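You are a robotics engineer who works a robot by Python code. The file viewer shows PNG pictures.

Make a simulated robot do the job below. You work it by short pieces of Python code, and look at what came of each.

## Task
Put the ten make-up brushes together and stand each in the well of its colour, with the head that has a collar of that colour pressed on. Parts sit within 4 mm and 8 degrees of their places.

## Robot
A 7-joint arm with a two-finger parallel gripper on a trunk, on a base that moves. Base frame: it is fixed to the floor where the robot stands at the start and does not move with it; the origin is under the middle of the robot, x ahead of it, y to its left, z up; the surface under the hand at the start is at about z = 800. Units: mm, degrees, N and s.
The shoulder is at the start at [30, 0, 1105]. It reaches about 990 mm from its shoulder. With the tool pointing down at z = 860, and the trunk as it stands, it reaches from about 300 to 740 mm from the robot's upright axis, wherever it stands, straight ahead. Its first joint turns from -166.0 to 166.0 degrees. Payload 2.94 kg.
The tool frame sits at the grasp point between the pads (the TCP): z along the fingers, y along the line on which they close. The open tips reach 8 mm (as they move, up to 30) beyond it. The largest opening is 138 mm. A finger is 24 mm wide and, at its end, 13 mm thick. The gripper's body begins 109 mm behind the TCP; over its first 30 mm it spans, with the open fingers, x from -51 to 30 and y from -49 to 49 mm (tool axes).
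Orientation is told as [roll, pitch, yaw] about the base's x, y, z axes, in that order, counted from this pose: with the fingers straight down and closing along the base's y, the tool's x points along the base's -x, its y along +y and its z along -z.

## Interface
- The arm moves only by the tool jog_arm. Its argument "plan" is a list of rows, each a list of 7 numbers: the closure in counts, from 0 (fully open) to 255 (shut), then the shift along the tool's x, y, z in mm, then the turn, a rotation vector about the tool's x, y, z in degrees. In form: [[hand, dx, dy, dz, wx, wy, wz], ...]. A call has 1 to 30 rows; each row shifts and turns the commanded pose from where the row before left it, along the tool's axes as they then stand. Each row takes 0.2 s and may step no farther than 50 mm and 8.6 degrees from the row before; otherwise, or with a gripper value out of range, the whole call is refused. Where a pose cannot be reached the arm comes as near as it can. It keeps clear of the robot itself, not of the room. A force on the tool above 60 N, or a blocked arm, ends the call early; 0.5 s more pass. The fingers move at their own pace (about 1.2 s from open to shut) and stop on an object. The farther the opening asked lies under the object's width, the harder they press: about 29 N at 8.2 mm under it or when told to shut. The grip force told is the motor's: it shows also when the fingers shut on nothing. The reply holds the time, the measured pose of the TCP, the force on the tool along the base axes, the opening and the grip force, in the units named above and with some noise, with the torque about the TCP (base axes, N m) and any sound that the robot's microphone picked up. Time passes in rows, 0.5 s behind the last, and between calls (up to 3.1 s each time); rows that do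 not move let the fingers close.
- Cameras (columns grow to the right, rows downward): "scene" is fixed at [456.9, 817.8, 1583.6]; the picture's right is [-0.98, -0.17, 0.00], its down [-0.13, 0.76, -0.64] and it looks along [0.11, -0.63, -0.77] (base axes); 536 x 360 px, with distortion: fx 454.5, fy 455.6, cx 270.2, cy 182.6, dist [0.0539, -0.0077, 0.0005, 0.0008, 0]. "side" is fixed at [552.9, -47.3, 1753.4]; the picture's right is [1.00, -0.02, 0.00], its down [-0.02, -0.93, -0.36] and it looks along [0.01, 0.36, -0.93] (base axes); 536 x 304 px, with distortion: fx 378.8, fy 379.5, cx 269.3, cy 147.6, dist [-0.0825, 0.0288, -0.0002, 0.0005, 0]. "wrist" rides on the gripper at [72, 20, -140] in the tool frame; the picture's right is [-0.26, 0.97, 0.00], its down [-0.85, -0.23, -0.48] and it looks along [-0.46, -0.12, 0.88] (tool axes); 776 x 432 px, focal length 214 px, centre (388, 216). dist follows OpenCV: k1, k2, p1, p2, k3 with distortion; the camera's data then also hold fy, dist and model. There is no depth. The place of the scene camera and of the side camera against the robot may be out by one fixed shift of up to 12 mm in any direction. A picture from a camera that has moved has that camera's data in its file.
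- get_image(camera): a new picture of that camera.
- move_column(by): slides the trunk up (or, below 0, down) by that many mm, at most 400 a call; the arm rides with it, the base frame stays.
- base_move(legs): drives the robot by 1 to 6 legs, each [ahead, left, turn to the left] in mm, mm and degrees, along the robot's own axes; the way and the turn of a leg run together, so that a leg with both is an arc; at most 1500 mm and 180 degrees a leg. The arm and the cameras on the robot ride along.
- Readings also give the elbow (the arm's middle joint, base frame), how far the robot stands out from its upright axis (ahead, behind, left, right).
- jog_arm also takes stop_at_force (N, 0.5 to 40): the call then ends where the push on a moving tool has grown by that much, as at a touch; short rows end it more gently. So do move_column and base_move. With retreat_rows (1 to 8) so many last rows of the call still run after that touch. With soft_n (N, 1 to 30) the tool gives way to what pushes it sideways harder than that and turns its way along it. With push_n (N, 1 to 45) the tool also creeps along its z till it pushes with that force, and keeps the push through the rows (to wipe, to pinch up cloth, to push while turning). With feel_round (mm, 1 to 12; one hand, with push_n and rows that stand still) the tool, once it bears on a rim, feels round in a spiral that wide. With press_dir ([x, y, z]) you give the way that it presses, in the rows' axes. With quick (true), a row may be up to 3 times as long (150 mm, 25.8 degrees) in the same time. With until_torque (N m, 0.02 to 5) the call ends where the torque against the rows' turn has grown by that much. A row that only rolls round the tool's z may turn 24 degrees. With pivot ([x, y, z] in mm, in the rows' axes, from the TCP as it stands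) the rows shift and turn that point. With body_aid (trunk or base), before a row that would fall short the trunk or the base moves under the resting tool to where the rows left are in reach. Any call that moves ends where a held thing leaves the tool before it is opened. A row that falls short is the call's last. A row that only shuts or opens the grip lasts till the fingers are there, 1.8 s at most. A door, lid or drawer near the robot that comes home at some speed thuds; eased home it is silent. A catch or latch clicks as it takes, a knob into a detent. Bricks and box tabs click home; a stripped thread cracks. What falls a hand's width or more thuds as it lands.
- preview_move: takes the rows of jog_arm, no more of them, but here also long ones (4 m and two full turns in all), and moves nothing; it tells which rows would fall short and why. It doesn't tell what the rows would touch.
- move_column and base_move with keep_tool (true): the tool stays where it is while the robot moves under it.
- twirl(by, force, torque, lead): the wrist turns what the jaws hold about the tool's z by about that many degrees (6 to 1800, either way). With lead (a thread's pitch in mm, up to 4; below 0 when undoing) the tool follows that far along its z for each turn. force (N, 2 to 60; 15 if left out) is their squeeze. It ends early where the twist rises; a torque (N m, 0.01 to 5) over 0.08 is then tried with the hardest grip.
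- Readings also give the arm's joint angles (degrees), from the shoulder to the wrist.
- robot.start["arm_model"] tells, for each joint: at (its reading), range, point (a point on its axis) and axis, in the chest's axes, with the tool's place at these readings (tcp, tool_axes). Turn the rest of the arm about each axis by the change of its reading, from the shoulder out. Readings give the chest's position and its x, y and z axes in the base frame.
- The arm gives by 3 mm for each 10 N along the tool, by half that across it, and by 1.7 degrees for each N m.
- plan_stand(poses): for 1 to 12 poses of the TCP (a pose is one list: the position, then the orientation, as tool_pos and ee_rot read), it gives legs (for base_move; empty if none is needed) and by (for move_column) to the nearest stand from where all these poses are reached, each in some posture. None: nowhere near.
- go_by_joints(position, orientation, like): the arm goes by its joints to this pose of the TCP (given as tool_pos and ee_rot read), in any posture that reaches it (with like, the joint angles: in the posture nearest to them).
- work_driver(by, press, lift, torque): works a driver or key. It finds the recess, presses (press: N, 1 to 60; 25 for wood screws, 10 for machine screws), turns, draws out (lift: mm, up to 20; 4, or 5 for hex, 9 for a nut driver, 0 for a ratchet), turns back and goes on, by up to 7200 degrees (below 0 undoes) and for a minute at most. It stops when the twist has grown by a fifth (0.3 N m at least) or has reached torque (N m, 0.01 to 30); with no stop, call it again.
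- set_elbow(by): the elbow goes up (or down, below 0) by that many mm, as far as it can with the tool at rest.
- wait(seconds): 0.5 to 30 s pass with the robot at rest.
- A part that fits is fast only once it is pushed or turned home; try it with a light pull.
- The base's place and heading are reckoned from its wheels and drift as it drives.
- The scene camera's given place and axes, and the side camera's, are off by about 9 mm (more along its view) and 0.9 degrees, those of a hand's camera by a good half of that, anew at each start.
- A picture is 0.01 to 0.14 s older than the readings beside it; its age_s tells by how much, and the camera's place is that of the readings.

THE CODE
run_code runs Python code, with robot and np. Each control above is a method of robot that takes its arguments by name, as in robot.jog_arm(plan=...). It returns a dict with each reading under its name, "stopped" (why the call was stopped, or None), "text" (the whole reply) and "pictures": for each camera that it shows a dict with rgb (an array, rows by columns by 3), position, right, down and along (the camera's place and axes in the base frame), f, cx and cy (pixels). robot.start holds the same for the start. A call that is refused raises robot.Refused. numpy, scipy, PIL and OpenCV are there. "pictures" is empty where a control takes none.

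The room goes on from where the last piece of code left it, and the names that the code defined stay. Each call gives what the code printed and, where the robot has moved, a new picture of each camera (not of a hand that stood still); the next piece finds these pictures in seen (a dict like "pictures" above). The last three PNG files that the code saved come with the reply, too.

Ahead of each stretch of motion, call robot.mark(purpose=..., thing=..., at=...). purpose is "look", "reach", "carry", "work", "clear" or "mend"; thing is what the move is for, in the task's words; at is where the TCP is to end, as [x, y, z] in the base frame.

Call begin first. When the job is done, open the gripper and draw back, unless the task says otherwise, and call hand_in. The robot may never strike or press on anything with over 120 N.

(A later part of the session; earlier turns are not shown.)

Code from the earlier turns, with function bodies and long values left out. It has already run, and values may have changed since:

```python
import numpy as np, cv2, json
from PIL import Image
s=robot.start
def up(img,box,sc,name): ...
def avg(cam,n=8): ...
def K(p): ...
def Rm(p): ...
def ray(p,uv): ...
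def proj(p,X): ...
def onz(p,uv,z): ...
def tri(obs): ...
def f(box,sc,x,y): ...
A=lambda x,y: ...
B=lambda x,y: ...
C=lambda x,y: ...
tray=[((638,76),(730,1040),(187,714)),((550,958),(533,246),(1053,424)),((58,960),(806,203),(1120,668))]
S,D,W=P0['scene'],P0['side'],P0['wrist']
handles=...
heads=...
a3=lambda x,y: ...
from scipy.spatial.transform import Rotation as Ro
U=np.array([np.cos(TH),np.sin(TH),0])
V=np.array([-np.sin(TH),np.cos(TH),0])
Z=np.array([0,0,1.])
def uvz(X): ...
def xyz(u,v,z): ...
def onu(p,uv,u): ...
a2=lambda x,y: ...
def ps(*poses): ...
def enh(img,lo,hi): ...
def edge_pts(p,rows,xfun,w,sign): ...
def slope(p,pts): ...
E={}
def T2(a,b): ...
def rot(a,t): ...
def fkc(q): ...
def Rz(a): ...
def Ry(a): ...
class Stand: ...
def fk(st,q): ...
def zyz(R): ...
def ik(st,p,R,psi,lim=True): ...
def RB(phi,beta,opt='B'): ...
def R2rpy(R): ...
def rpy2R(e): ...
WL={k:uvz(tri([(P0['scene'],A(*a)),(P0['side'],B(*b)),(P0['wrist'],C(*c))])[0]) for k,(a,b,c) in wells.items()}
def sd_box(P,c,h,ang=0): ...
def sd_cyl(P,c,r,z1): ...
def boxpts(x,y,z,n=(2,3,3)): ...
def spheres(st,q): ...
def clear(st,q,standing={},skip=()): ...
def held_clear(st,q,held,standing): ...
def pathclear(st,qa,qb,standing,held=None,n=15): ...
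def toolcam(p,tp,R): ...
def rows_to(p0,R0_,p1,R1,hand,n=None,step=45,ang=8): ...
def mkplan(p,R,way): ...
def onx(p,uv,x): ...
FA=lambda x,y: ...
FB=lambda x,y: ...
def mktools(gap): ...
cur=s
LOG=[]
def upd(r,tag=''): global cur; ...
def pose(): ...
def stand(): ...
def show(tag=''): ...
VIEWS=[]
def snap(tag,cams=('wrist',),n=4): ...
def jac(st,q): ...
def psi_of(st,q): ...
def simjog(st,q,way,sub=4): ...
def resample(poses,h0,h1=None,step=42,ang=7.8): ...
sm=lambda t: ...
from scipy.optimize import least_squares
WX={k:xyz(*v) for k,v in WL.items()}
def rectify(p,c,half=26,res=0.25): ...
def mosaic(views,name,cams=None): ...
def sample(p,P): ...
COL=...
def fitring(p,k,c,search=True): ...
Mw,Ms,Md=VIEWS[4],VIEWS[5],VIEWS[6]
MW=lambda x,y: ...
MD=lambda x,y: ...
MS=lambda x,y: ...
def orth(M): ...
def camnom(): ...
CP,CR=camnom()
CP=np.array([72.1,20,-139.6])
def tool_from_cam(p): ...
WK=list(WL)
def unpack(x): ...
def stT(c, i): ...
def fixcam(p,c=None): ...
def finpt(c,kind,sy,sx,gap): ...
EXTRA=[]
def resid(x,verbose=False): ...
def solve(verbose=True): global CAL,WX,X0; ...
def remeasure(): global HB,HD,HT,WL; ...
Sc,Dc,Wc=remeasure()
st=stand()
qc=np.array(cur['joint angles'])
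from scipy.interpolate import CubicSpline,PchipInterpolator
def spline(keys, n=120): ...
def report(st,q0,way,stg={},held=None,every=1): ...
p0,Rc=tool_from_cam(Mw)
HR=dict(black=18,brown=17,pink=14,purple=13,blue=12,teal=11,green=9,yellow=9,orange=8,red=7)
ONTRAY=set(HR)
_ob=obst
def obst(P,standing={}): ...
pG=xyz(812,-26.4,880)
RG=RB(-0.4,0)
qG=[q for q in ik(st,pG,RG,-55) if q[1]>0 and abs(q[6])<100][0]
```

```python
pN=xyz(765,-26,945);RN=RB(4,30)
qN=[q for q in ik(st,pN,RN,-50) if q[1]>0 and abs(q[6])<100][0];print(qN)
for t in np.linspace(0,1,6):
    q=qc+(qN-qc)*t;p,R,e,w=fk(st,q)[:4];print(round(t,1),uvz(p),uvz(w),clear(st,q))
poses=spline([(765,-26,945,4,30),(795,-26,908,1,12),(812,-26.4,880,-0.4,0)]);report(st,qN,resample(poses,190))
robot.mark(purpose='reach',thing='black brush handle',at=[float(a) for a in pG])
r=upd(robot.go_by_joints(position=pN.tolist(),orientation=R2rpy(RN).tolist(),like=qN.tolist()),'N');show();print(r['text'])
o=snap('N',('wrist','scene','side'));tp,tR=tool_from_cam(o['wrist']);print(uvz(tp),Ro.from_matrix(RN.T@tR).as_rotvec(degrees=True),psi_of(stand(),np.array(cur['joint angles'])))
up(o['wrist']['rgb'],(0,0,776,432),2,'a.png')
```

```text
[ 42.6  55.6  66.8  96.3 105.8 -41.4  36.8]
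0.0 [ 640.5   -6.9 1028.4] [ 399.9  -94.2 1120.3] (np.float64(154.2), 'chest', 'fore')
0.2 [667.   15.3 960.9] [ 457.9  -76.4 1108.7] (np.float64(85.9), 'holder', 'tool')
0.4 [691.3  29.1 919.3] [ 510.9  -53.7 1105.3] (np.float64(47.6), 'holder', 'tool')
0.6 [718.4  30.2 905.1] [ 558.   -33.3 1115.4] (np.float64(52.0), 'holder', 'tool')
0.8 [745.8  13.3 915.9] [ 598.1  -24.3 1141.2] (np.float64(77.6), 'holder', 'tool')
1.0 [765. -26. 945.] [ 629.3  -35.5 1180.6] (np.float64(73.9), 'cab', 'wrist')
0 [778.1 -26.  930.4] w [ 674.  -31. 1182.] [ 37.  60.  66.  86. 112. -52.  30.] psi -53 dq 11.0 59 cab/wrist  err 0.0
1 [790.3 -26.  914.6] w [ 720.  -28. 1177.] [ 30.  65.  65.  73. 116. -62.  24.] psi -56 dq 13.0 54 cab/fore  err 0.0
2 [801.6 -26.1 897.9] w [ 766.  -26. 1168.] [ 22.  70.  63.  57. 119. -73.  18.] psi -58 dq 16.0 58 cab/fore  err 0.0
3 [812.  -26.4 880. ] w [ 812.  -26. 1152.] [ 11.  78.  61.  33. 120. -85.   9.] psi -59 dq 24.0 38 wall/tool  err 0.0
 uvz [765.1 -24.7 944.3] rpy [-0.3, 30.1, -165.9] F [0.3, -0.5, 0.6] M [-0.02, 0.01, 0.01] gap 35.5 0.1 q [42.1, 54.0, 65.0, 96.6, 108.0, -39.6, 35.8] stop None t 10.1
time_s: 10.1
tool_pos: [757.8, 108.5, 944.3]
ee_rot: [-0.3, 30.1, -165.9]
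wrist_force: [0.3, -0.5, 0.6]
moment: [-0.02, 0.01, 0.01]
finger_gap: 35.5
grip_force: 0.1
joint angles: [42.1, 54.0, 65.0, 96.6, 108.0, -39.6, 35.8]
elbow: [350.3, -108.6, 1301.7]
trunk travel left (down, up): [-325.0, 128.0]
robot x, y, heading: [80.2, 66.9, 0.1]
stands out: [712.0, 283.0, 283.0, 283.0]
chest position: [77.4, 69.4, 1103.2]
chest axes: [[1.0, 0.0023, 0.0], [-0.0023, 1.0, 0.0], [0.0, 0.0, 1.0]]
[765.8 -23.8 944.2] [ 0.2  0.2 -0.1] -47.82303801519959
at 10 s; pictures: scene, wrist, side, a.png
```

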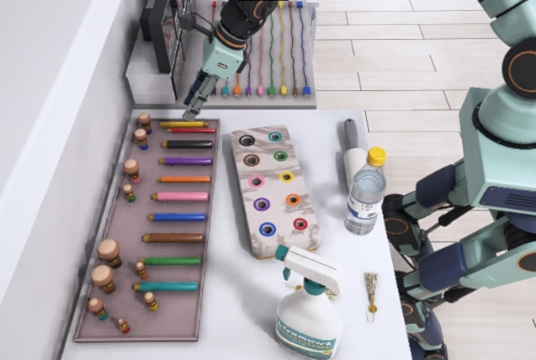

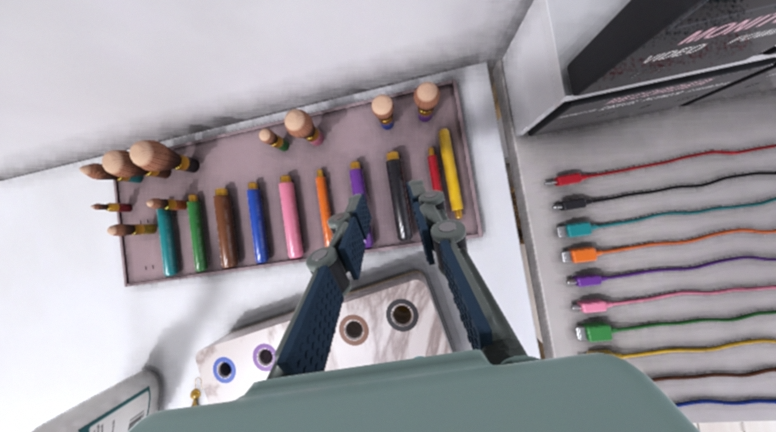

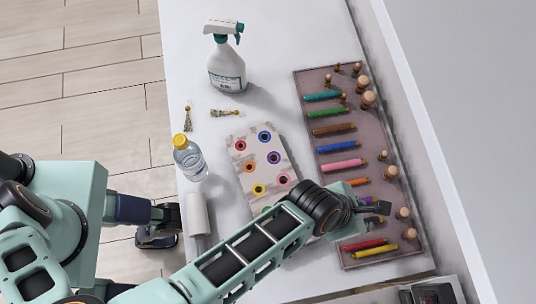

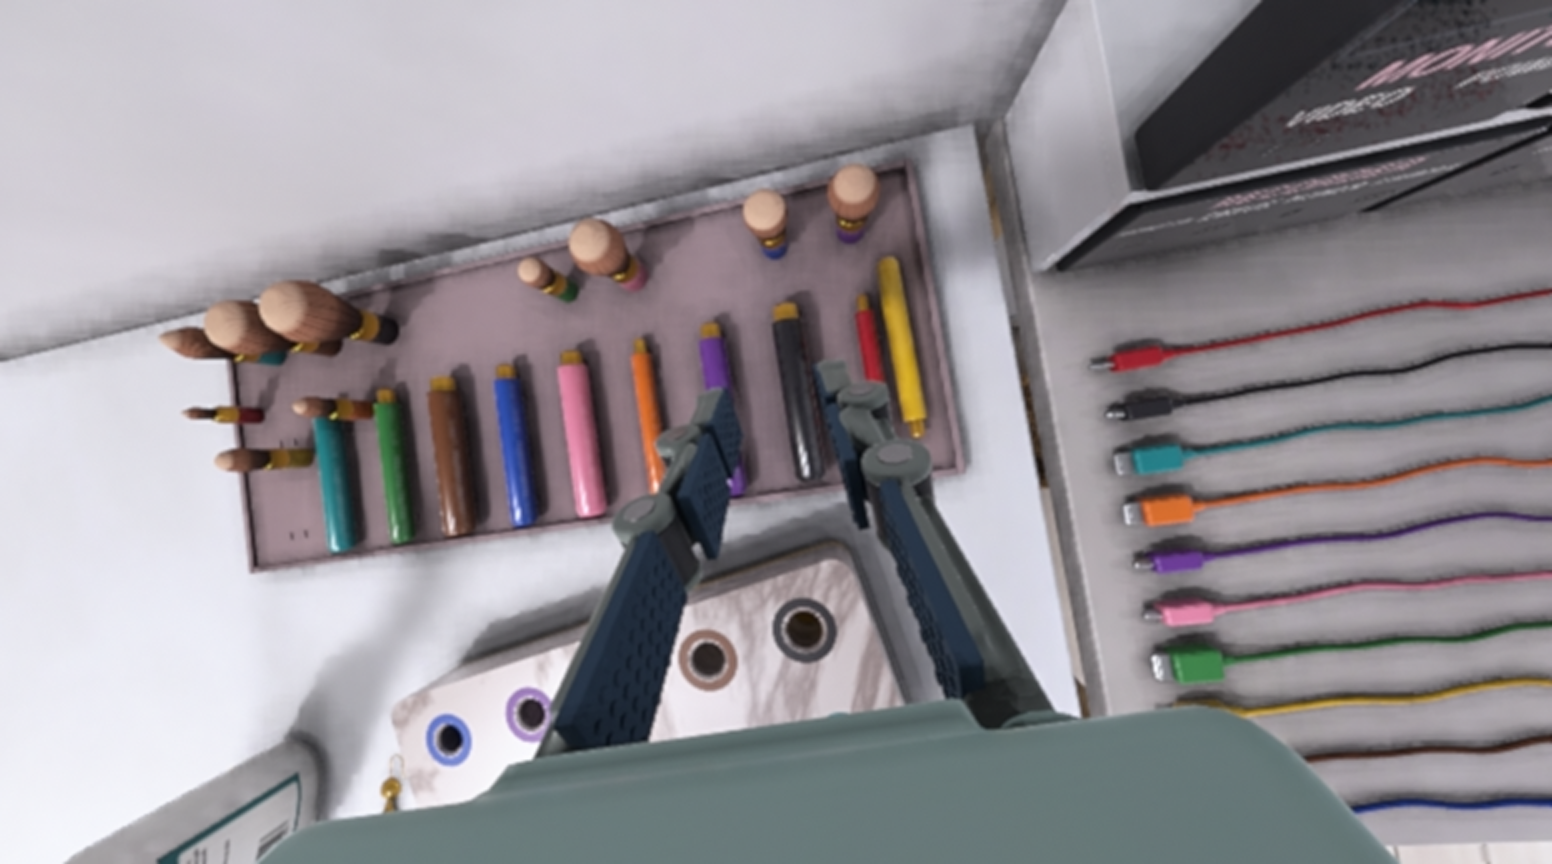

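```python
Nw=o['wrist']
def addrings(v,keys=None,verbose=True,search=True):
    v['obs']={};q=fixcam(v)
    for k in (keys or WK):
        uv=proj(q,WX[k])[0]
        if not(10<uv[0]<v['rgb'].shape[1]-10 and 10<uv[1]<v['rgb'].shape[0]-10) or (WX[k]-q['position'])@q['along']<20: continue
        o=fitring(q,k,WX[k],search)
        if o and o[1]>=34 and o[3]<0.6 and np.linalg.norm(o[4]-WX[k])<8:
            v['obs'][k]=(o[0],o[1])
            if verbose: print(k,o[1],round(o[2],2),round(o[3],2),uvz(o[4]-WX[k]))
addrings(Nw);solve();Sc,Dc,Wc=remeasure()
up(Nw['rgb'],(250,70,490,275),6,'a.png');up(Nw['rgb'],(70,130,300,295),6,'b.png')
```

```text
black 72 18.6 0.14 [2.1 1.7 0. ]
brown 71 18.11 0.18 [2.1 1.3 0. ]
start scene ring rms 0.04 finger 
start side ring rms 0.06 finger 
start wrist ring rms 0.06 finger [[0.0, 0.3], [-0.3, -0.1], [1.3, -1.3], [1.5, -3.6], [-0.7, 1.2], [-1.1, 1.4], [-0.2, 0.0], [-0.5, -0.0], [-1.8, -0.3], [-2.1, -0.8], [-0.7, -5.2], [-0.7, 1.2]]
stand1 wrist ring rms 0.09 finger 
M wrist ring rms 0.16 finger [[0.4, -0.4], [0.4, 0.4], [0.1, -0.2], [0.1, 0.2], [-0.7, -0.2], [-1.3, -0.0], [1.1, -0.0], [1.4, -1.2], [1.7, 0.2], [-3.4, 1.1], [-2.6, 1.2]]
M scene ring rms 0.0 finger [[0.1, -0.3], [-0.3, -0.6], [-0.1, 0.1], [-0.4, 0.1], [1.1, -0.3], [0.7, -0.8]]
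M side ring rms 0.0 finger [[0.2, 0.1], [-0.0, 0.1], [0.0, 0.1], [-0.1, -0.0]]
N wrist ring rms 0.25 finger 
scene [11.14, 2.88, 7.71, 0.56, -0.18, 0.32] +- [2.27, 1.5, 2.63, 0.14, 0.13, 0.09]
side [3.47, 0.15, -13.16, -0.21, -0.34, 0.47] +- [2.11, 1.67, 1.79, 0.12, 0.12, 0.11]
wrist [-1.92, -0.8, 7.71, -0.01, -0.11, 0.34] +- [0.45, 0.17, 0.68, 0.07, 0.05, 0.07]
st [[2.25, 0.91, -0.01], [-0.0, -0.0, 0.0], [0.0, 0.0, 0.0]] +- [[0.33, 0.68, 0.08], [0.01, 0.01, 0.0], [5.0, 5.0, 0.5]]
fin [11.93, 12.57, 13.61, 35.78, 75.62, 73.23, 11.16, 9.19, 30.28, 1.3] +- [0.42, 0.4, 0.39, 0.7, 0.69, 0.66, 0.26, 0.57, 0.54, 0.34]
zt 843.18 +- 0.23
black [654.7 -10.3 843.2] [0.3 0.2]
teal [590.  -23.5 843.2] [0.3 0.3]
brown [642.5  50.5 843.2] [0.3 0.1]
green [577.9  37.3 843.2] [0.3 0.3]
pink [630.2 110.7 843.2] [0.4 0.3]
yellow [565.8  97.7 843.2] [0.3 0.3]
purple [618.1 171.6 843.2] [0.3 0.2]
orange [553.3 159.2 843.2] [0.3 0.3]
blue [605.9 232.3 843.2] [0.4 0.2]
red [541.2 219.3 843.2] [0.3 0.3]
at 10 s; pictures: a.png, b.png
```

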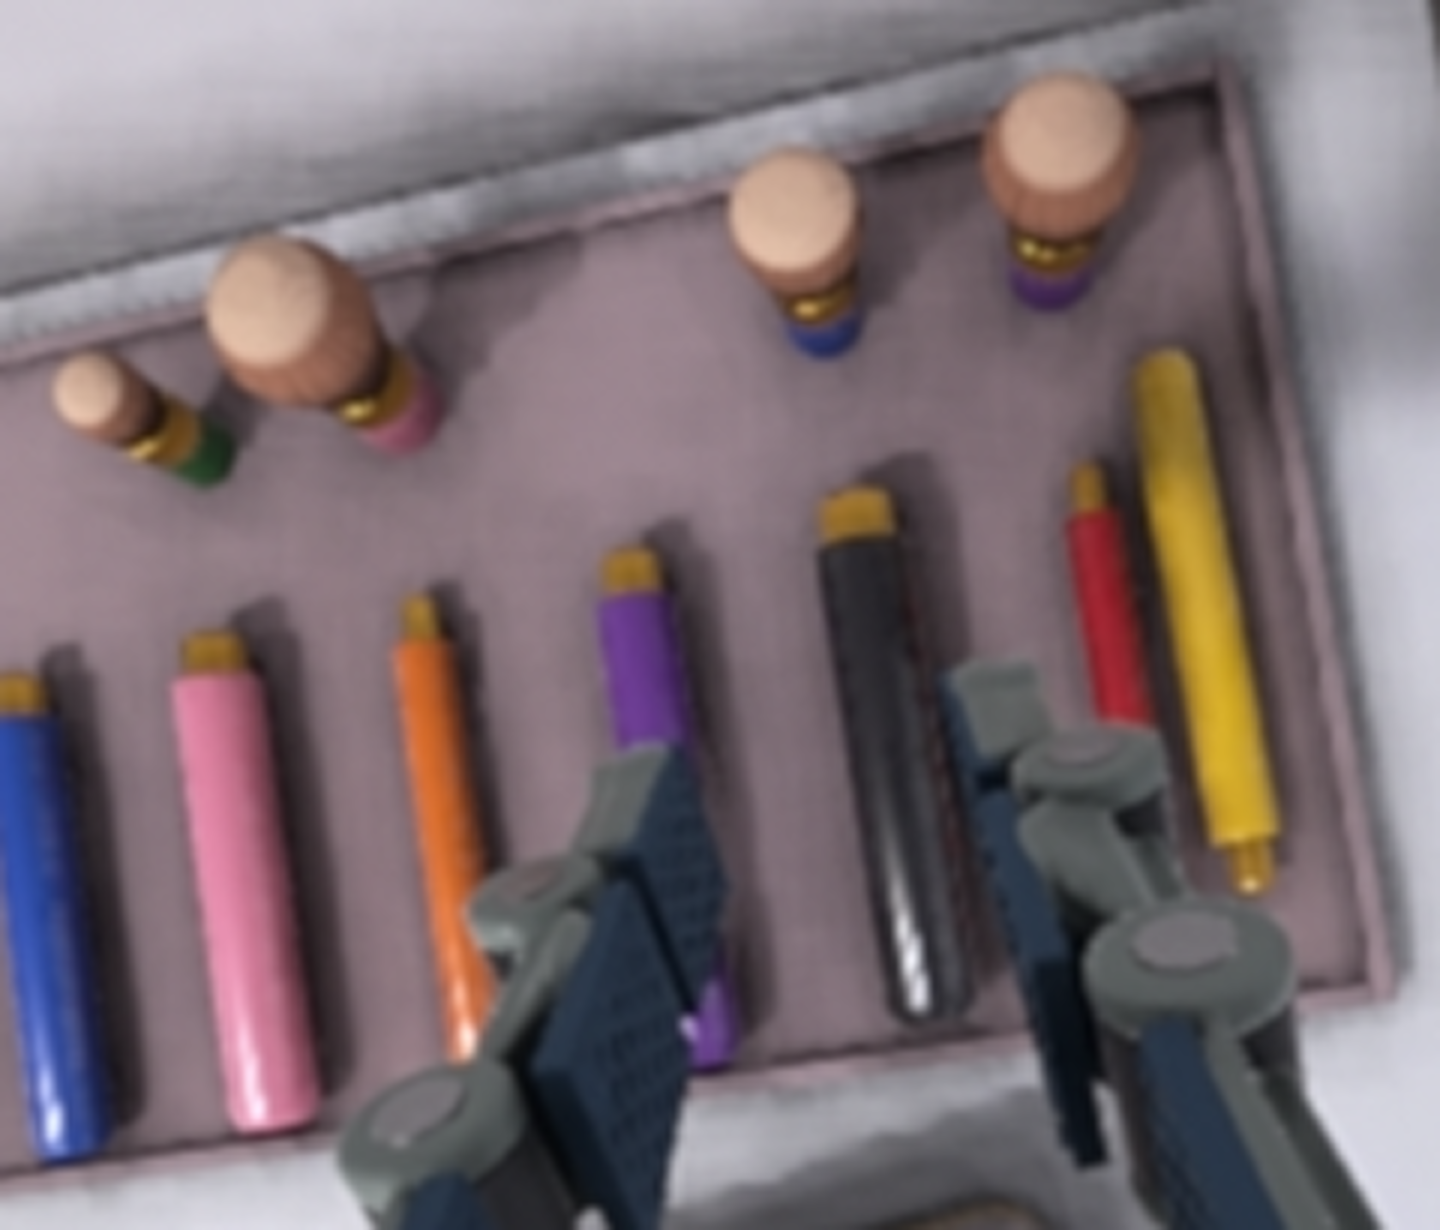

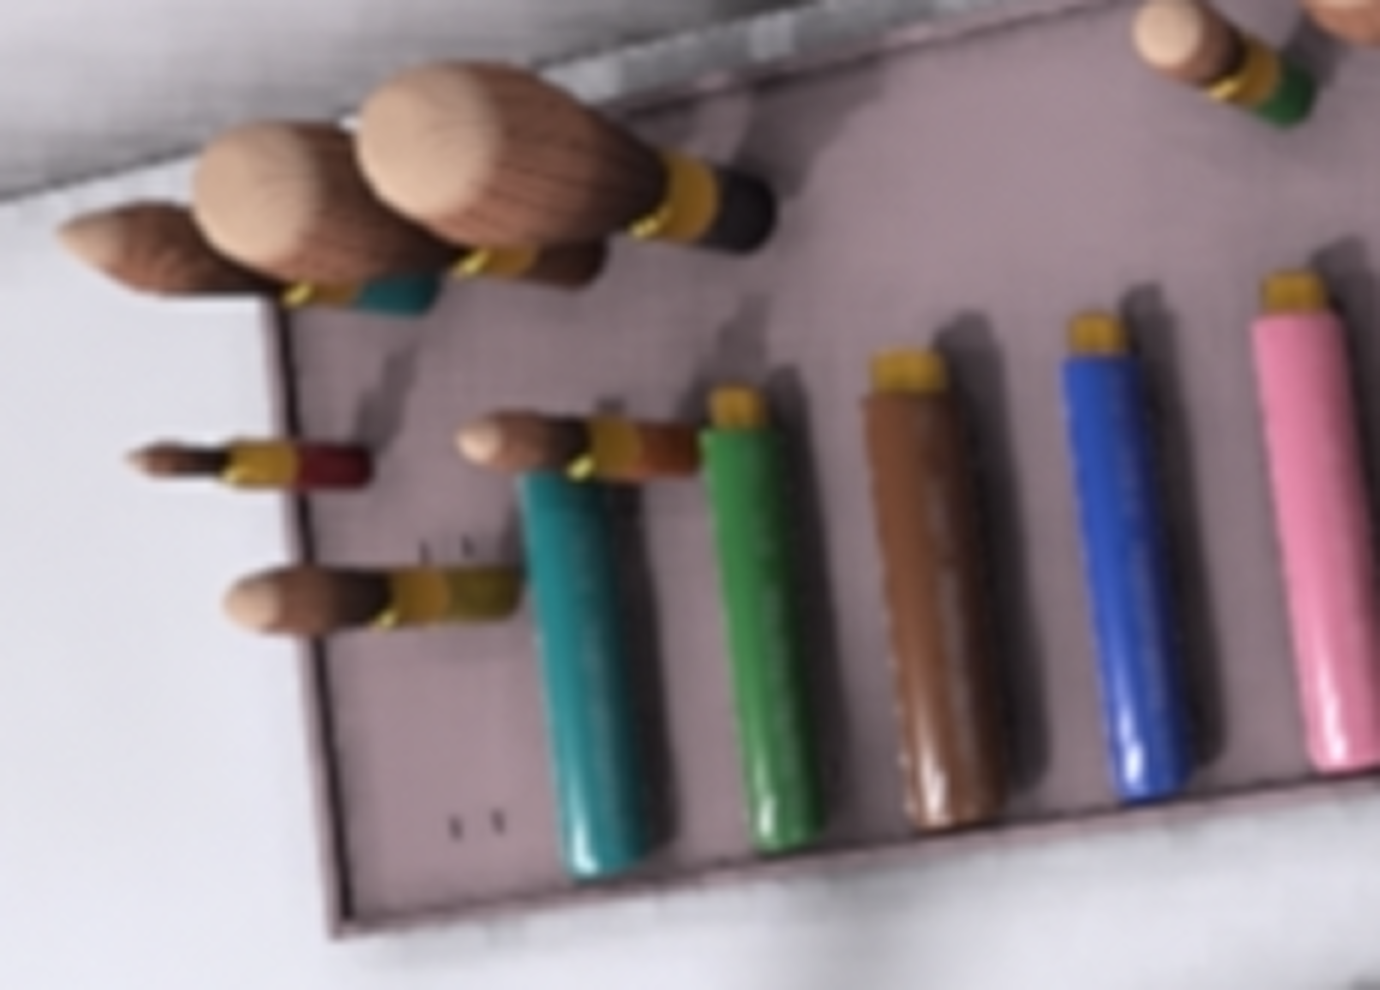

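```python
print(Nw['position'],Nw['along']*100,cur['tool_pos'])
for i in range(3):
    r=upd(robot.wait(seconds=0.5),'w');p=avg('wrist',3);p.update(cam='wrist',stand=1)
    print(p['position'],(p['along']*100).round(2).tolist(),r['tool_pos'],r['ee_rot'],r['chest position'],r['joint angles'],fitring(fixcam(p),'black',WX['black'],False)[0].round(2).tolist())
```

```text
[ 755.7   87.9 1101.1] [  1.1  13.5 -99.1] [757.8, 108.5, 944.3]
[ 755.6   87.9 1101.1] [1.2, 13.43, -99.09] [757.7, 108.5, 944.3] [-0.3, 30.1, -165.9] [77.4, 69.4, 1103.2] [42.1, 53.9, 65.0, 96.7, 108.0, -39.5, 35.9] [401.66, 314.9]
[ 755.6   88.  1101.1] [1.2, 13.43, -99.09] [757.7, 108.5, 944.3] [-0.3, 30.2, -165.9] [77.4, 69.4, 1103.2] [42.1, 53.9, 65.0, 96.7, 108.0, -39.5, 35.9] [401.67, 314.89]
[ 755.6   87.9 1101.1] [1.19, 13.43, -99.09] [757.7, 108.5, 944.3] [-0.3, 30.1, -165.9] [77.4, 69.4, 1103.2] [42.1, 53.9, 65.0, 96.7, 108.0, -39.5, 35.9] [401.67, 314.89]
at 12 s; pictures: scene, wrist, side
```

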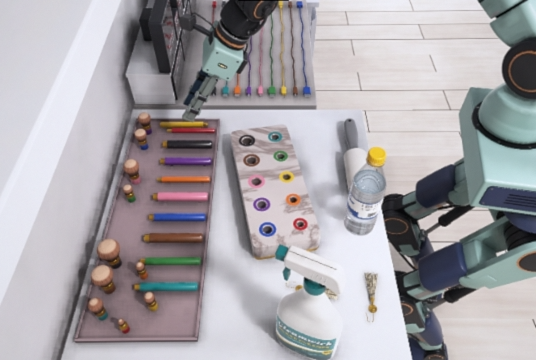

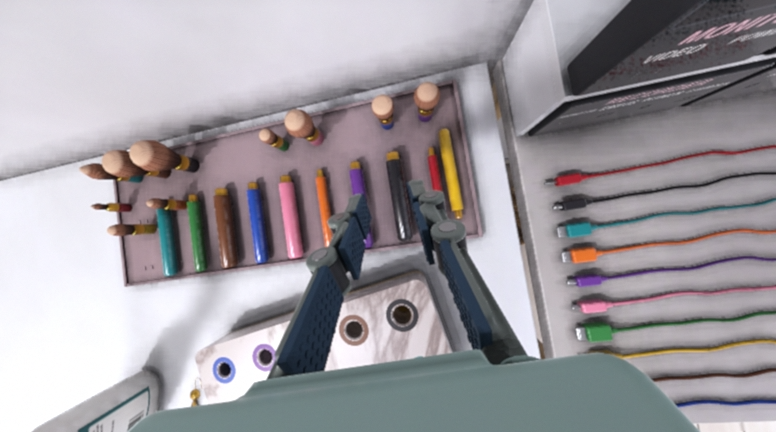

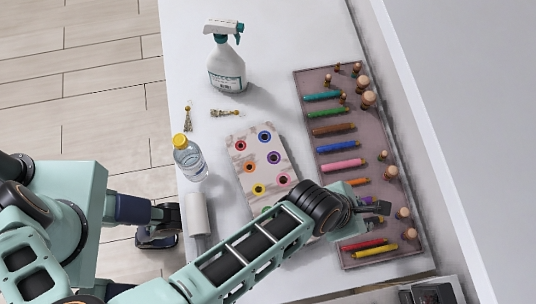

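```python
stc=Stand([77.,68.8],0.13,1104.5)
for tag,v in (('base',VIEWS[3]),('M',Mw),('N',Nw)):
    r=[b for a,b in LOG if a==tag][0];p,R=fk(stc,np.array(r['joint angles']))[:2];tp,tR=tool_from_cam(v)
    print(tag,'read-fk',np.array(r['tool_pos'])-p,'cam-fk',tp-p,'cam-read',tp-r['tool_pos'],'rot cam-fk',Ro.from_matrix(tR@R.T).as_rotvec(degrees=True).round(2).tolist(),'rot read-fk',Ro.from_matrix(rpy2R(r['ee_rot'])@R.T).as_rotvec(degrees=True).round(2).tolist(),r['chest position'])
p,R=fk(Stand([0,0],0,1105),np.array(s['joint angles']))[:2];print(np.array(s['tool_pos'])-p,tool_from_cam(W)[0]-p)
```

```text
base read-fk [ 0.8 -1.2 -0.5] cam-fk [ 1.3 -0.2  0.4] cam-read [0.5 1.  1. ] rot cam-fk [-0.1, 0.01, 0.1] rot read-fk [-0.08, 0.09, 0.09] [76.7, 68.5, 1105.0]
M read-fk [-0.2 -0.9  0. ] cam-fk [ 0.5 -0.4  0.5] cam-read [0.7 0.5 0.5] rot cam-fk [-0.05, -0.12, -0.04] rot read-fk [-0.07, 0.01, -0.1] [76.9, 68.6, 1105.0]
N read-fk [ 1.   1.3 -0.8] cam-fk [ 1.5  2.3 -0.9] cam-read [ 0.5  1.  -0.1] rot cam-fk [0.03, -0.11, -0.02] rot read-fk [0.15, -0.01, 0.06] [77.4, 69.4, 1103.2]
[0.6 0.4 0.7] [ 0.5 -0.8 -0.7]
at 12 s; pictures: none, as the robot has not moved
```

```python
import time
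HK=list(handles);RH=dict(yellow=7,red=5.5,black=9.7,purple=8.5,orange=6.5,pink=9,blue=8,brown=9.5,green=7,teal=8)
HP={k:np.array([HB[k][1]/2+HT[k][1]/2,0,803+RH[k],RH[k]]) for k in HK}  # v at u=790, slope, z, r
def haxis(k,h=None):
    h=HP[k] if h is None else h;d=U+V*h[1];return xyz(790,h[0],h[2]),d/np.linalg.norm(d),h[3]
def cyl_edges(q,c,d,r,ts,col,w=5,side=None):
    out=[];col=np.array(col,float);o=np.array(q['position'])
    for t in ts:
        X=c+d*t;e=np.cross(d,X-o);e/=np.linalg.norm(e);ss=np.arange(-r-w,r+w+.01,0.1)
        im=sample(q,(X+ss[:,None]*e)[None])[0];mid=len(ss)//2
        ch=im/(im.sum(1,keepdims=True)+1e-6);cc=np.median(ch[mid-int(r*5):mid+int(r*5)+1],0)
        if np.linalg.norm(cc-col/col.sum())>0.16: continue
        for sg in(-1,1):
            seg=im[mid::sg];sv=ss[mid::sg];bg=seg[-6:].mean(0);fg=cc
            n=np.cross(bg,np.cross(fg,bg));
            if np.linalg.norm(bg/bg.sum()-cc)<0.05 or np.ptp(bg)/bg.mean()>0.35: continue
            a=seg@n/np.linalg.norm(n);top=np.median(a[int(r*3):int(r*6.5)+1]);i=np.where(a>top*0.5)[0]
            if len(i)==0 or i[-1]>=len(a)-8: continue
            i=i[-1];sx=np.interp(top*0.5,[a[i+1],a[i]],[sv[i+1],sv[i]]);out.append((t,sg,sx,proj(q,X+sx*e)[0]))
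    return out
def addhandles(v,keys,verbose=True):
    q=fixcam(v);v['ho']={}
    for k in keys:
        if k=='black': continue
        c,d,r=haxis(k);c=c+U*(20 if k=='yellow' else 0)
        for it in range(2):
            e=cyl_edges(q,c,d,r,np.arange(-30,41,5),COL[k],4 if k in('red','yellow') else 5.5)
            pr=[(a,b) for a in e for b in e if a[0]==b[0] and a[1]<b[1] and abs(b[2]-a[2]-2*r)<3]
            if len(pr)<5: break
            m=np.median([(a[2]+b[2])/2 for a,b in pr]);ee=np.cross(d,c-q['position']);ee/=np.linalg.norm(ee);c=c+ee*m
        if len(pr)>=5:
            pr=[(a,b) for a,b in pr if abs((a[2]+b[2])/2-m)<1.2]
            if len(pr)<5: continue
            v['ho'][k]=np.array([(a[3]+b[3])/2 for a,b in pr]);wd=np.median([b[2]-a[2] for a,b in pr])
            if verbose: print(v['tag'],v['cam'],k,len(pr),'dia',round(wd,1),'sd',np.std([(a[2]+b[2])/2 for a,b in pr]).round(2))
for v in (S,D,W,VIEWS[3],Mw,Nw): addhandles(v,HK)
```

```text
start scene purple 15 dia 16.3 sd 0.04
start scene orange 15 dia 12.7 sd 0.05
start scene pink 15 dia 18.3 sd 0.07
start scene blue 15 dia 15.3 sd 0.04
start scene brown 15 dia 17.8 sd 0.07
start scene green 15 dia 13.5 sd 0.05
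start scene teal 15 dia 14.5 sd 0.04
start side purple 15 dia 17.0 sd 0.06
start side orange 15 dia 13.0 sd 0.1
start side pink 15 dia 19.4 sd 0.16
start side blue 15 dia 15.7 sd 0.09
start side brown 15 dia 18.6 sd 0.11
start side green 15 dia 13.9 sd 0.1
start side teal 15 dia 14.9 sd 0.12
start wrist purple 15 dia 16.8 sd 0.1
start wrist orange 15 dia 13.7 sd 0.14
start wrist pink 15 dia 19.2 sd 0.2
start wrist blue 15 dia 16.2 sd 0.12
start wrist brown 15 dia 17.8 sd 0.12
start wrist green 15 dia 14.4 sd 0.15
start wrist teal 15 dia 15.3 sd 0.17
stand1 wrist purple 15 dia 16.7 sd 0.12
stand1 wrist orange 15 dia 13.5 sd 0.14
stand1 wrist pink 15 dia 19.2 sd 0.14
stand1 wrist blue 15 dia 16.1 sd 0.12
stand1 wrist brown 15 dia 18.2 sd 0.16
stand1 wrist green 15 dia 14.5 sd 0.1
stand1 wrist teal 15 dia 15.3 sd 0.19
M wrist red 5 dia 11.0 sd 0.1
M wrist orange 15 dia 12.9 sd 0.09
M wrist brown 8 dia 18.5 sd 0.52
M wrist green 12 dia 13.6 sd 0.12
M wrist teal 13 dia 14.5 sd 0.22
N wrist red 7 dia 11.0 sd 0.08
N wrist purple 5 dia 16.8 sd 0.07
N wrist orange 14 dia 12.1 sd 0.36
N wrist pink 15 dia 18.8 sd 0.07
N wrist blue 15 dia 15.5 sd 0.08
N wrist brown 15 dia 18.8 sd 0.16
N wrist green 14 dia 13.0 sd 0.08
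N wrist teal 13 dia 14.3 sd 0.15
at 12 s; pictures: none, as the robot has not moved
```

```python
RH.update(red=5.5,orange=6.3,yellow=7,green=6.8,teal=7.3,blue=7.8,purple=8.3,pink=9.3,brown=9.3,black=9.8)
PAR=dict(scene=np.zeros(6),side=np.zeros(6),wrist=np.zeros(6),st=np.zeros((3,3)),fin=np.array([14,13,13,38,78,73,12,8,30,0.]),zt=np.array([845.]),floor=np.array([803.]),W=CAL['W'].copy(),H=np.array([[HP[k][0],0,0] for k in HK],float))
def fixcam(p,c=None,own=True):
    c=c or CAL;q=dict(p);d=c[p['cam']];Rc=orth(Rm(p));pos=np.array(p['position'],float)
    dR=Ro.from_rotvec(d[3:],degrees=True).as_matrix()
    if p['cam']=='wrist':
        Rt=Rc.T@CR;pos=pos+Rt@d[:3];Rc=dR@Rc
        e=c.get('v_'+p.get('tag','')) if own else None
        if e is not None: pos=pos+e[:3];Rc=Rc@Ro.from_rotvec(e[3:],degrees=True).as_matrix().T
        Rs,ts=stT(c,p['stand']);pos=Rs@pos+ts;Rc=Rc@Rs.T
    else: pos=pos+d[:3];Rc=dR@Rc
    q['position']=pos;q['right'],q['down'],q['along']=Rc;return q
def toolw(v,c=None,own=True):  # tool pose in the world, from a wrist view
    c=c or CAL;q=fixcam(v,c,own);d=c['wrist'];Rt=Rm(q).T@Ro.from_rotvec(d[3:],degrees=True).as_matrix()@CR
    return q['position']-Rt@(CP+d[:3]),Rt
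def wview(tag): return [v for v in VIEWS if v['tag']==tag and v['cam']=='wrist'][0]
def resid2(c,verbose=False):
    out=[]
    for v in VIEWS:
        if not(v.get('obs') or v.get('fo') or v.get('ho')): continue
        q=fixcam(v,c);e1=e2=np.zeros((1,2));e3=[]
        if v.get('obs'):
            ks=list(v['obs']);X=np.array([[*c['W'][WK.index(k)],c['zt'][0]] for k in ks]);e1=proj(q,X)-np.array([v['obs'][k][0] for k in ks])
            out.append((e1/np.array([0.1 if v['obs'][k][1]>55 else 0.3 for k in ks])[:,None]).ravel())
        if v.get('fo'):
            tp,tR=toolw(wview(v['tag']),c);X=np.array([tp+tR@finpt(c,*o[:3],v['gap']) for o in v['fo']]);e2=proj(q,X)-np.array([o[3] for o in v['fo']])
            out.append((e2/np.array([(0.3 if o[0][0]=='k' else 1.2)*(1.5 if v['cam']=='wrist' else 1) for o in v['fo']])[:,None]).ravel())
        for k,uv in v.get('ho',{}).items():
            h=c['H'][HK.index(k)];cc=xyz(790,h[0],c['floor'][0]+RH[k]+h[2]);d=U+V*h[1]/100;n=np.cross(d,cc-q['position']);n/=np.linalg.norm(n)
            m=len(uv)//2;e=np.array([ray(q,a)@n*q['f'] for a in(uv[:m].mean(0),uv[m:].mean(0))]);e3.append(e);out.append(e/0.2)
        if verbose: print(v['tag'],v['cam'],'ring',np.sqrt((e1**2).mean()).round(2),'fing',np.sqrt((e2**2).mean()).round(2),'handle',np.sqrt(np.mean(np.square(e3))).round(2) if e3 else '',np.round(c.get('v_'+v['tag'],0),2).tolist() if v['cam']=='wrist' else '')
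    out+=[c['scene']/[8,8,8,.6,.6,.6],c['side']/[8,8,8,.6,.6,.6],c['wrist']/[3,3,3.5,.35,.35,.35],(c['st']/np.array([[3,3,.3],[.01,.01,.001],[5,5,.5]])).ravel(),(c['fin']-[14,13,13,38,78,73,12,8,30,0])/[3,3,3,5,5,5,.5,.7,.5,1],(c['H']-H0).ravel()/np.tile([5,1,.4],10)]
    out+=[c[k]/[.6,.6,.6,.07,.07,.07] for k in c if k.startswith('v_')]
    for fn in EXTRA: out.append(np.atleast_1d(fn(c)))
    return np.concatenate(out)
H0=PAR['H'].copy()
def solve(verbose=True):
    global CAL,WX,PAR,WL
    for v in VIEWS:
        if v['cam']=='wrist' and (v.get('obs') or v.get('ho')): PAR.setdefault('v_'+v['tag'],np.zeros(6))
    ks=list(PAR);sh=[PAR[k].shape for k in ks];ix=np.cumsum([0]+[PAR[k].size for k in ks])
    un=lambda x:{k:x[ix[i]:ix[i+1]].reshape(sh[i]) for i,k in enumerate(ks)}
    o=least_squares(lambda x:resid2(un(x)),np.concatenate([PAR[k].ravel() for k in ks]),loss='soft_l1',f_scale=2,x_scale='jac',max_nfev=25);PAR=CAL=un(o.x);sd=un(np.sqrt(np.diag(np.linalg.inv(o.jac.T@o.jac))))
    WX={k:np.array([*CAL['W'][i],CAL['zt'][0]]) for i,k in enumerate(WK)};WL={k:uvz(v) for k,v in WX.items()}
    for i,k in enumerate(HK): h=CAL['H'][i];HP[k]=np.array([h[0],h[1]/100,CAL['floor'][0]+RH[k]+h[2],RH[k]])
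    if verbose:
        resid2(CAL,True)
        for k in('scene','side','wrist','st','fin','zt','floor'): print(k,np.round(CAL[k],2).tolist(),'+-',np.round(sd[k],2).tolist())
        for i,k in enumerate(WK): print(k,uvz(WX[k]),sd['W'][i].round(2),'handle',CAL['H'][HK.index(k)])
t=time.time();solve();print(time.time()-t);Sc,Dc,Wc=remeasure()
for k in HB: print(k,HB[k],HT[k],'head',HD[k])
```

```text
start scene ring 0.03 fing 0.0 handle 0.05 
start side ring 0.05 fing 0.0 handle 0.11 
start wrist ring 0.06 fing 1.53 handle 0.05 [0.05, 0.05, 0.03, -0.01, -0.01, 0.0]
stand1 wrist ring 0.06 fing 0.0 handle 0.03 [-0.16, 0.14, -0.26, 0.05, 0.03, -0.0]
M wrist ring 0.16 fing 0.95 handle 0.12 [0.21, 0.62, -0.3, -0.02, 0.0, 0.01]
M scene ring 0.0 fing 0.25 handle  
M side ring 0.0 fing 0.09 handle  
N wrist ring 0.04 fing 0.0 handle 0.07 [-0.13, -1.18, 0.59, 0.01, 0.02, 0.02]
scene [9.35, 4.87, 8.96, 0.45, -0.21, 0.34] +- [1.88, 1.48, 2.63, 0.13, 0.11, 0.07]
side [1.34, -1.67, -10.2, -0.28, -0.35, 0.52] +- [1.78, 1.58, 1.93, 0.1, 0.1, 0.08]
wrist [-0.86, -0.59, 4.64, -0.07, -0.04, 0.3] +- [0.54, 0.2, 0.98, 0.07, 0.07, 0.06]
st [[1.16, 1.15, 0.03], [-0.0, -0.0, -0.0], [-0.0, -0.0, 0.0]] +- [[1.1, 1.07, 0.1], [0.01, 0.01, 0.0], [5.0, 5.0, 0.5]]
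fin [12.99, 11.88, 12.9, 37.9, 77.86, 74.56, 11.4, 8.48, 29.78, 2.13] +- [0.5, 0.44, 0.43, 0.9, 0.9, 0.83, 0.31, 0.45, 0.42, 0.42]
zt [844.75] +- [0.93]
floor [806.42] +- [1.03]
black [653.  -10.5 844.7] [0.6 0.6] handle [-25.6  -0.   -0. ]
teal [588.2 -23.6 844.7] [0.6 0.6] handle [339.4   0.2   0.1]
brown [640.8  50.4 844.7] [0.6 0.5] handle [234.4   0.3  -0.1]
green [576.1  37.2 844.7] [0.6 0.6] handle [285.9   0.1   0.4]
pink [628.5 110.9 844.7] [0.6 0.6] handle [130.1   0.2  -0.4]
yellow [563.9  97.8 844.7] [0.6 0.5] handle [-97.3  -0.   -0. ]
purple [616.3 171.9 844.7] [0.6 0.5] handle [27.   0.2  0.1]
orange [551.5 159.4 844.7] [0.6 0.5] handle [79.6 -0.1 -0.2]
blue [604.1 232.7 844.7] [0.6 0.5] handle [183.1   0.    0.2]
red [539.3 219.6 844.7] [0.6 0.5] handle [-76.5   0.    0. ]
21.830199003219604
yellow [871.7 -95.7 812.1] [754.2 -99.1 810.3] head [809.3 375.5 850.9]
red [734.  -76.5 811.7] [852.8 -77.  810.3] head [850.5 416.6 842.5]
black [737.  -25.2 816.6] [856.5 -26.  814.1] head [896.3 286.  867.9]
purple [733.7  27.6 815.8] [853.5  26.5 813.3] head [898.1 -76.3 855.3]
orange [733.5  79.8 813.4] [851.8  77.9 809.9] head [837.8 312.8 846.9]
pink [733.2 130.  816.3] [853.7 129.6 814. ] head [896.9  79.6 862.1]
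blue [733.4 182.7 814.1] [852.6 182.5 813.1] head [897.3 -24.1 853.1]
brown [734.3 233.5 814.3] [853.5 233.8 813.2] head [896.1 337.7 864.8]
green [733.1 285.8 814.5] [852.1 285.4 812.5] head [897.1 131.5 845.1]
teal [733.2 339.6 814.1] [852.8 339.1 812.2] head [896.1 390.6 858.7]
at 12 s; pictures: none, as the robot has not moved
```

```python
tp,tR=toolw(Nw);print(uvz(tp),uvz(pose()[0]))
st=stc
poses=spline([(*uvz(tp),4,30),(797,-25.5,905,1,12),(815,-25.7,868,-0.2,0)]);poses[0]=(tp,tR)
way=resample(poses,195,step=25,ang=6);report(st,np.array(cur['joint angles']),way)
pl=mkplan(tp,tR,way);print(robot.preview_move(plan=pl)['text'])
r=upd(robot.jog_arm(plan=pl),'G1');show()
o=snap('G1',('wrist','scene'));Gw=o['wrist'];tp,tR=toolw(Gw);print(uvz(tp),Ro.from_matrix(RB(-0.2,0).T@tR).as_rotvec(degrees=True))
def draw(q,lines,box,sc,name,img=None):
    x0,y0,x1,y1=box;im=cv2.resize(q['rgb'][y0:y1,x0:x1],None,fx=sc,fy=sc,interpolation=cv2.INTER_CUBIC).copy()
    for L in lines:
        uv=(proj(q,np.array(L))-[x0,y0]+0.5)*sc-0.5
        if len(uv)==1: cv2.circle(im,tuple(int(round(a)) for a in uv[0]),3,(0,255,0),-1)
        else: cv2.polylines(im,[np.round(uv*16).astype(np.int32)],False,(0,255,0),1,cv2.LINE_AA,4)
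    if name: Image.fromarray(im).save(name)
    return im
def cyl_lines(q,a,b,r):
    d=(b-a)/np.linalg.norm(b-a);e=np.cross(d,a-q['position']);e/=np.linalg.norm(e);return [[a+e*r,b+e*r],[a-e*r,b-e*r]]
def circ(c,r,n=Z):
    e=np.cross(n,[1,0.3,0.1]);e/=np.linalg.norm(e);g=np.cross(n,e);return [c+r*(e*np.cos(t)+g*np.sin(t)) for t in np.linspace(0,2*np.pi,41)]
q=fixcam(Gw);L=[]
for k in HK:
    c,d,r_=haxis(k);L+=cyl_lines(q,c-d*56,c+d*50,r_)
draw(q,L,(220,100,520,340),5,'a.png');
```

```text
[765.4 -24.9 944.8] [765.  -24.7 944.3]
0 [774.3 -25.1 936. ] w [ 659.  -31. 1182.] [ 38.  57.  65.  89. 112. -47.  32.] psi -50 dq 7.0 62 cab/wrist  err 0.0
1 [783.3 -25.3 925.2] w [ 689.  -29. 1180.] [ 34.  60.  64.  82. 115. -54.  28.] psi -52 dq 8.0 58 cab/fore  err 0.0
2 [791.8 -25.4 913.1] w [ 721.  -27. 1176.] [ 29.  64.  63.  73. 118. -61.  24.] psi -54 dq 9.0 54 cab/fore  err 0.0
3 [800.  -25.5 900. ] w [ 752.  -26. 1168.] [ 24.  68.  62.  63. 120. -68.  20.] psi -55 dq 10.0 58 cab/fore  err 0.0
4 [807.7 -25.6 884.8] w [ 784.  -26. 1156.] [ 18.  73.  61.  50. 121. -76.  15.] psi -57 dq 13.0 48 tray/tool  err 0.0
5 [815.  -25.7 868. ] w [ 815.  -26. 1140.] [  9.  79.  60.  31. 122. -85.   7.] psi -58 dq 19.0 32 tray/tool  err 0.0
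every row is in reach
 uvz [814.8 -28.2 869.4] rpy [0.1, 0.2, -170.4] F [-0.1, -0.7, 0.0] M [0.0, -0.07, -0.03] gap 32.3 0.1 q [10.0, 78.6, 59.2, 31.9, 122.0, -84.2, 7.7] stop None t 14.0
[816.1 -29.1 868.1] [-0.2  0.2  0.1]
at 14 s; pictures: scene, wrist, side, a.png
```

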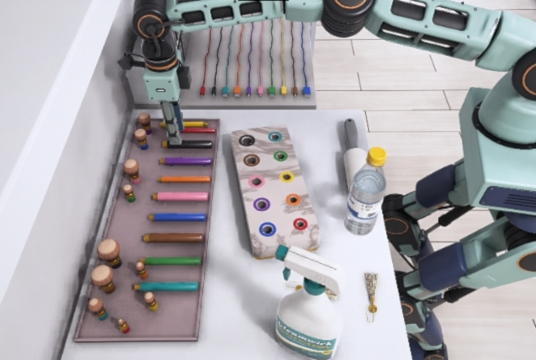

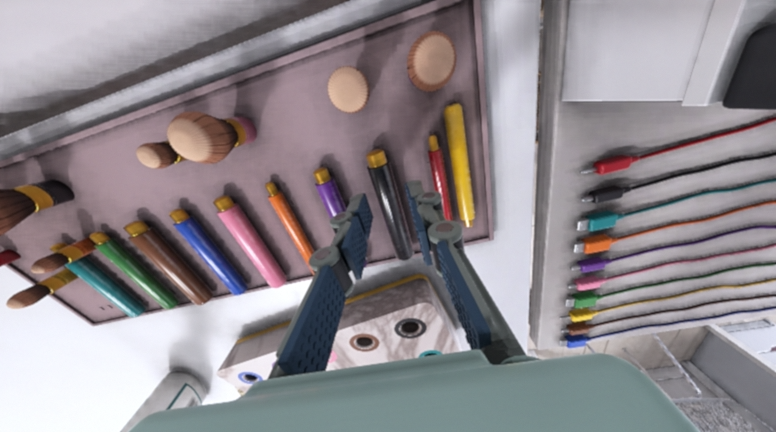

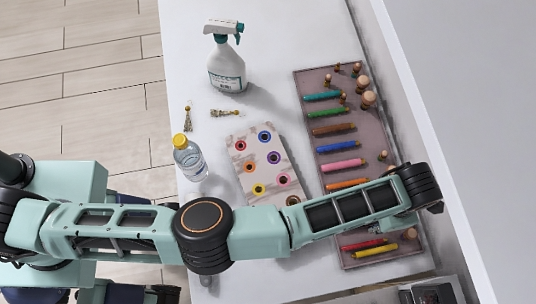

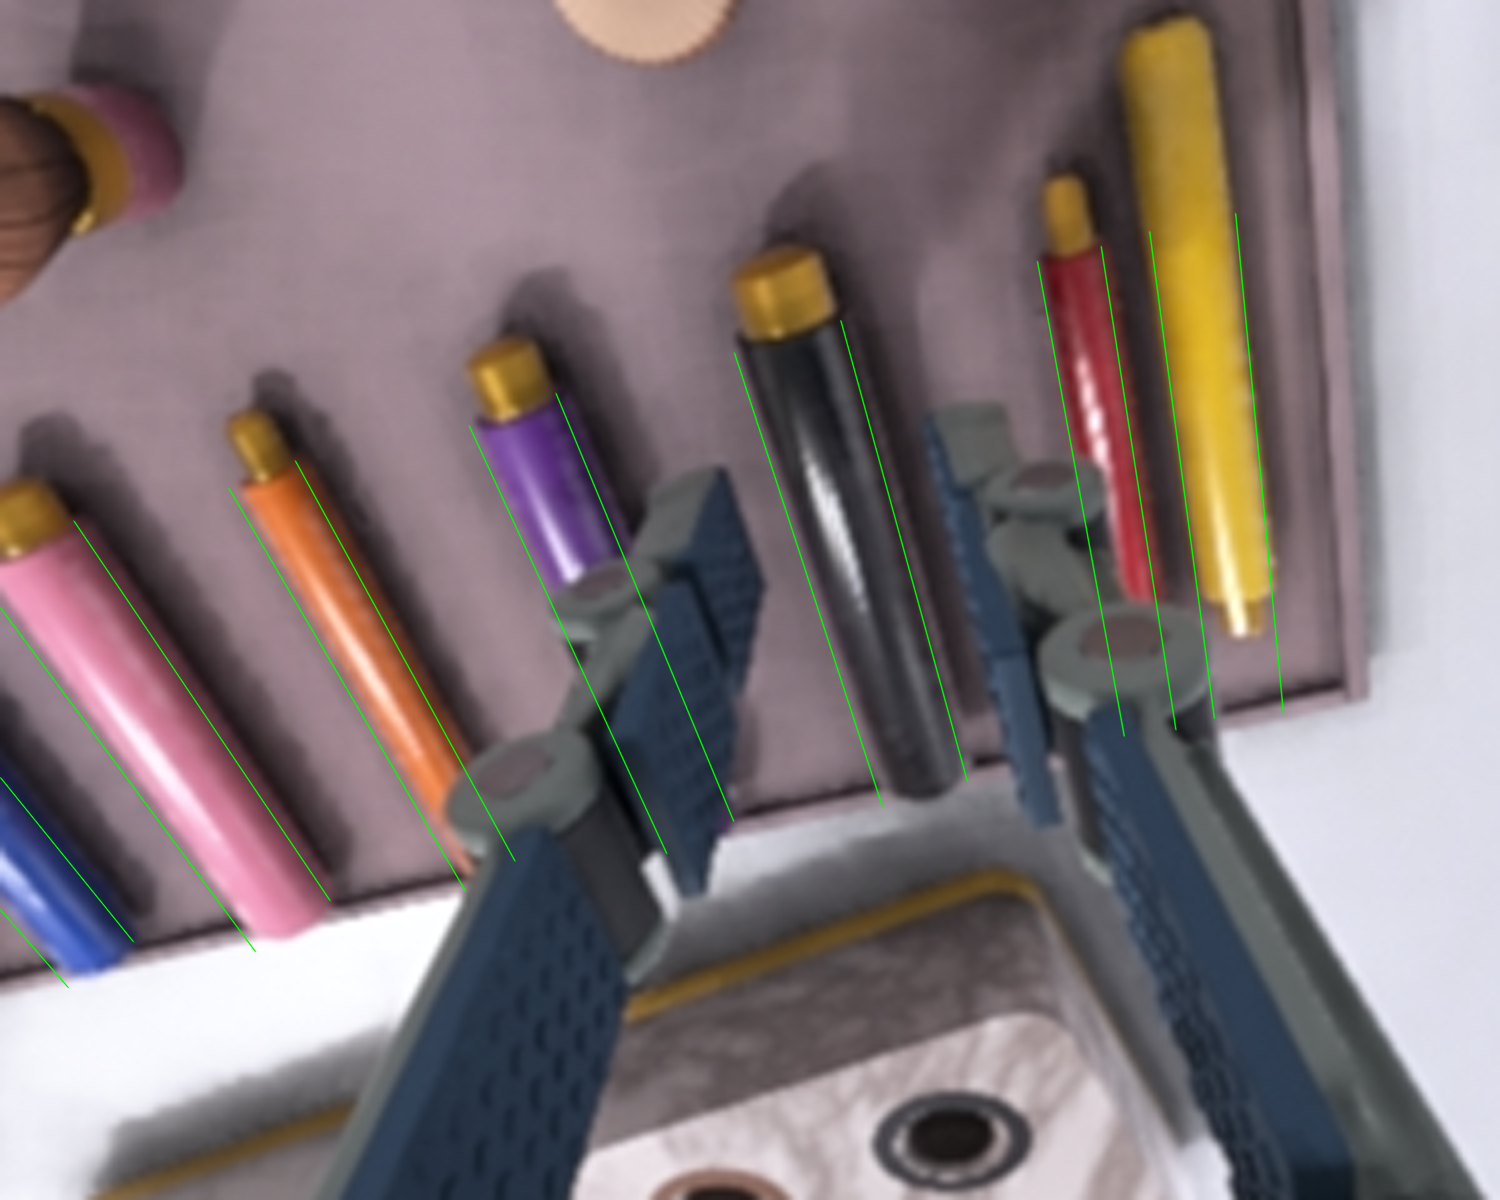

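```python
addrings(Gw,['black','brown']);addhandles(Gw,HK)
solve();tp,tR=toolw(Gw);print(uvz(tp),Ro.from_matrix(RB(0,0).T@tR).as_rotvec(degrees=True))
q=fixcam(Gw);L=[]
for k in HK:
    c,d,r_=haxis(k);L+=cyl_lines(q,c-d*56,c+d*50,r_)+[circ(c+d*50,r_,d),circ(c-d*56,r_,d)]
draw(q,L,(220,100,520,340),5,'a.png');
```

```text
black 72 18.51 0.21 [ 1.9 -1.2  0. ]
brown 71 18.07 0.14 [ 2.  -1.6  0. ]
G1 wrist yellow 15 dia 13.0 sd 0.34
G1 wrist purple 6 dia 16.9 sd 0.19
G1 wrist orange 14 dia 12.6 sd 0.22
G1 wrist blue 15 dia 15.9 sd 0.26
G1 wrist brown 10 dia 18.4 sd 0.31
G1 wrist green 15 dia 12.5 sd 0.2
G1 wrist teal 11 dia 13.7 sd 0.28
start scene ring 0.03 fing 0.0 handle 0.04 
start side ring 0.05 fing 0.0 handle 0.11 
start wrist ring 0.06 fing 1.53 handle 0.05 [0.04, 0.04, -0.01, -0.0, -0.0, 0.0]
stand1 wrist ring 0.07 fing 0.0 handle 0.04 [-0.27, 0.21, -0.3, 0.06, 0.04, 0.0]
M wrist ring 0.16 fing 0.94 handle 0.12 [0.32, 0.34, -0.47, -0.03, -0.0, 0.01]
M scene ring 0.0 fing 0.25 handle  
M side ring 0.0 fing 0.1 handle  
N wrist ring 0.04 fing 0.0 handle 0.07 [0.08, -1.44, 0.33, -0.0, 0.0, 0.04]
G1 wrist ring 0.02 fing 0.0 handle 0.09 [-0.2, 0.27, 0.45, -0.0, 0.03, -0.05]
scene [9.2, 5.25, 9.39, 0.45, -0.2, 0.32] +- [1.85, 1.45, 2.6, 0.13, 0.11, 0.07]
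side [1.08, -2.4, -9.82, -0.3, -0.37, 0.52] +- [1.76, 1.49, 1.86, 0.1, 0.1, 0.08]
wrist [-0.92, -0.54, 4.43, -0.09, -0.02, 0.29] +- [0.52, 0.19, 0.86, 0.07, 0.06, 0.06]
st [[0.94, 1.13, 0.04], [-0.0, -0.0, -0.0], [0.0, 0.0, -0.0]] +- [[1.08, 1.06, 0.09], [0.01, 0.01, 0.0], [5.0, 5.0, 0.5]]
fin [12.93, 11.92, 12.93, 37.98, 77.99, 74.72, 11.39, 8.42, 29.76, 2.13] +- [0.48, 0.43, 0.42, 0.81, 0.81, 0.79, 0.31, 0.44, 0.42, 0.41]
zt [844.33] +- [0.75]
floor [806.07] +- [0.84]
black [653.  -10.9 844.3] [0.5 0.4] handle [-25.6  -0.   -0. ]
teal [588.2 -24.  844.3] [0.5 0.5] handle [339.5   0.2   0.1]
brown [640.8  50.1 844.3] [0.5 0.4] handle [234.3   0.2  -0.2]
green [576.1  37.  844.3] [0.5 0.5] handle [285.9  -0.    0.4]
pink [628.5 110.7 844.3] [0.5 0.5] handle [129.9   0.2  -0.4]
yellow [563.9  97.6 844.3] [0.5 0.4] handle [-97.1   1.   -0. ]
purple [616.4 171.8 844.3] [0.5 0.4] handle [26.8  0.4  0.1]
orange [551.4 159.2 844.3] [0.5 0.5] handle [79.4 -0.2 -0.3]
blue [604.1 232.6 844.3] [0.5 0.5] handle [183.   -0.2   0.2]
red [539.3 219.6 844.3] [0.6 0.5] handle [-76.8   0.    0. ]
[815.9 -28.7 868.6] [-0.2  0.2  0.4]
at 14 s; pictures: a.png
```

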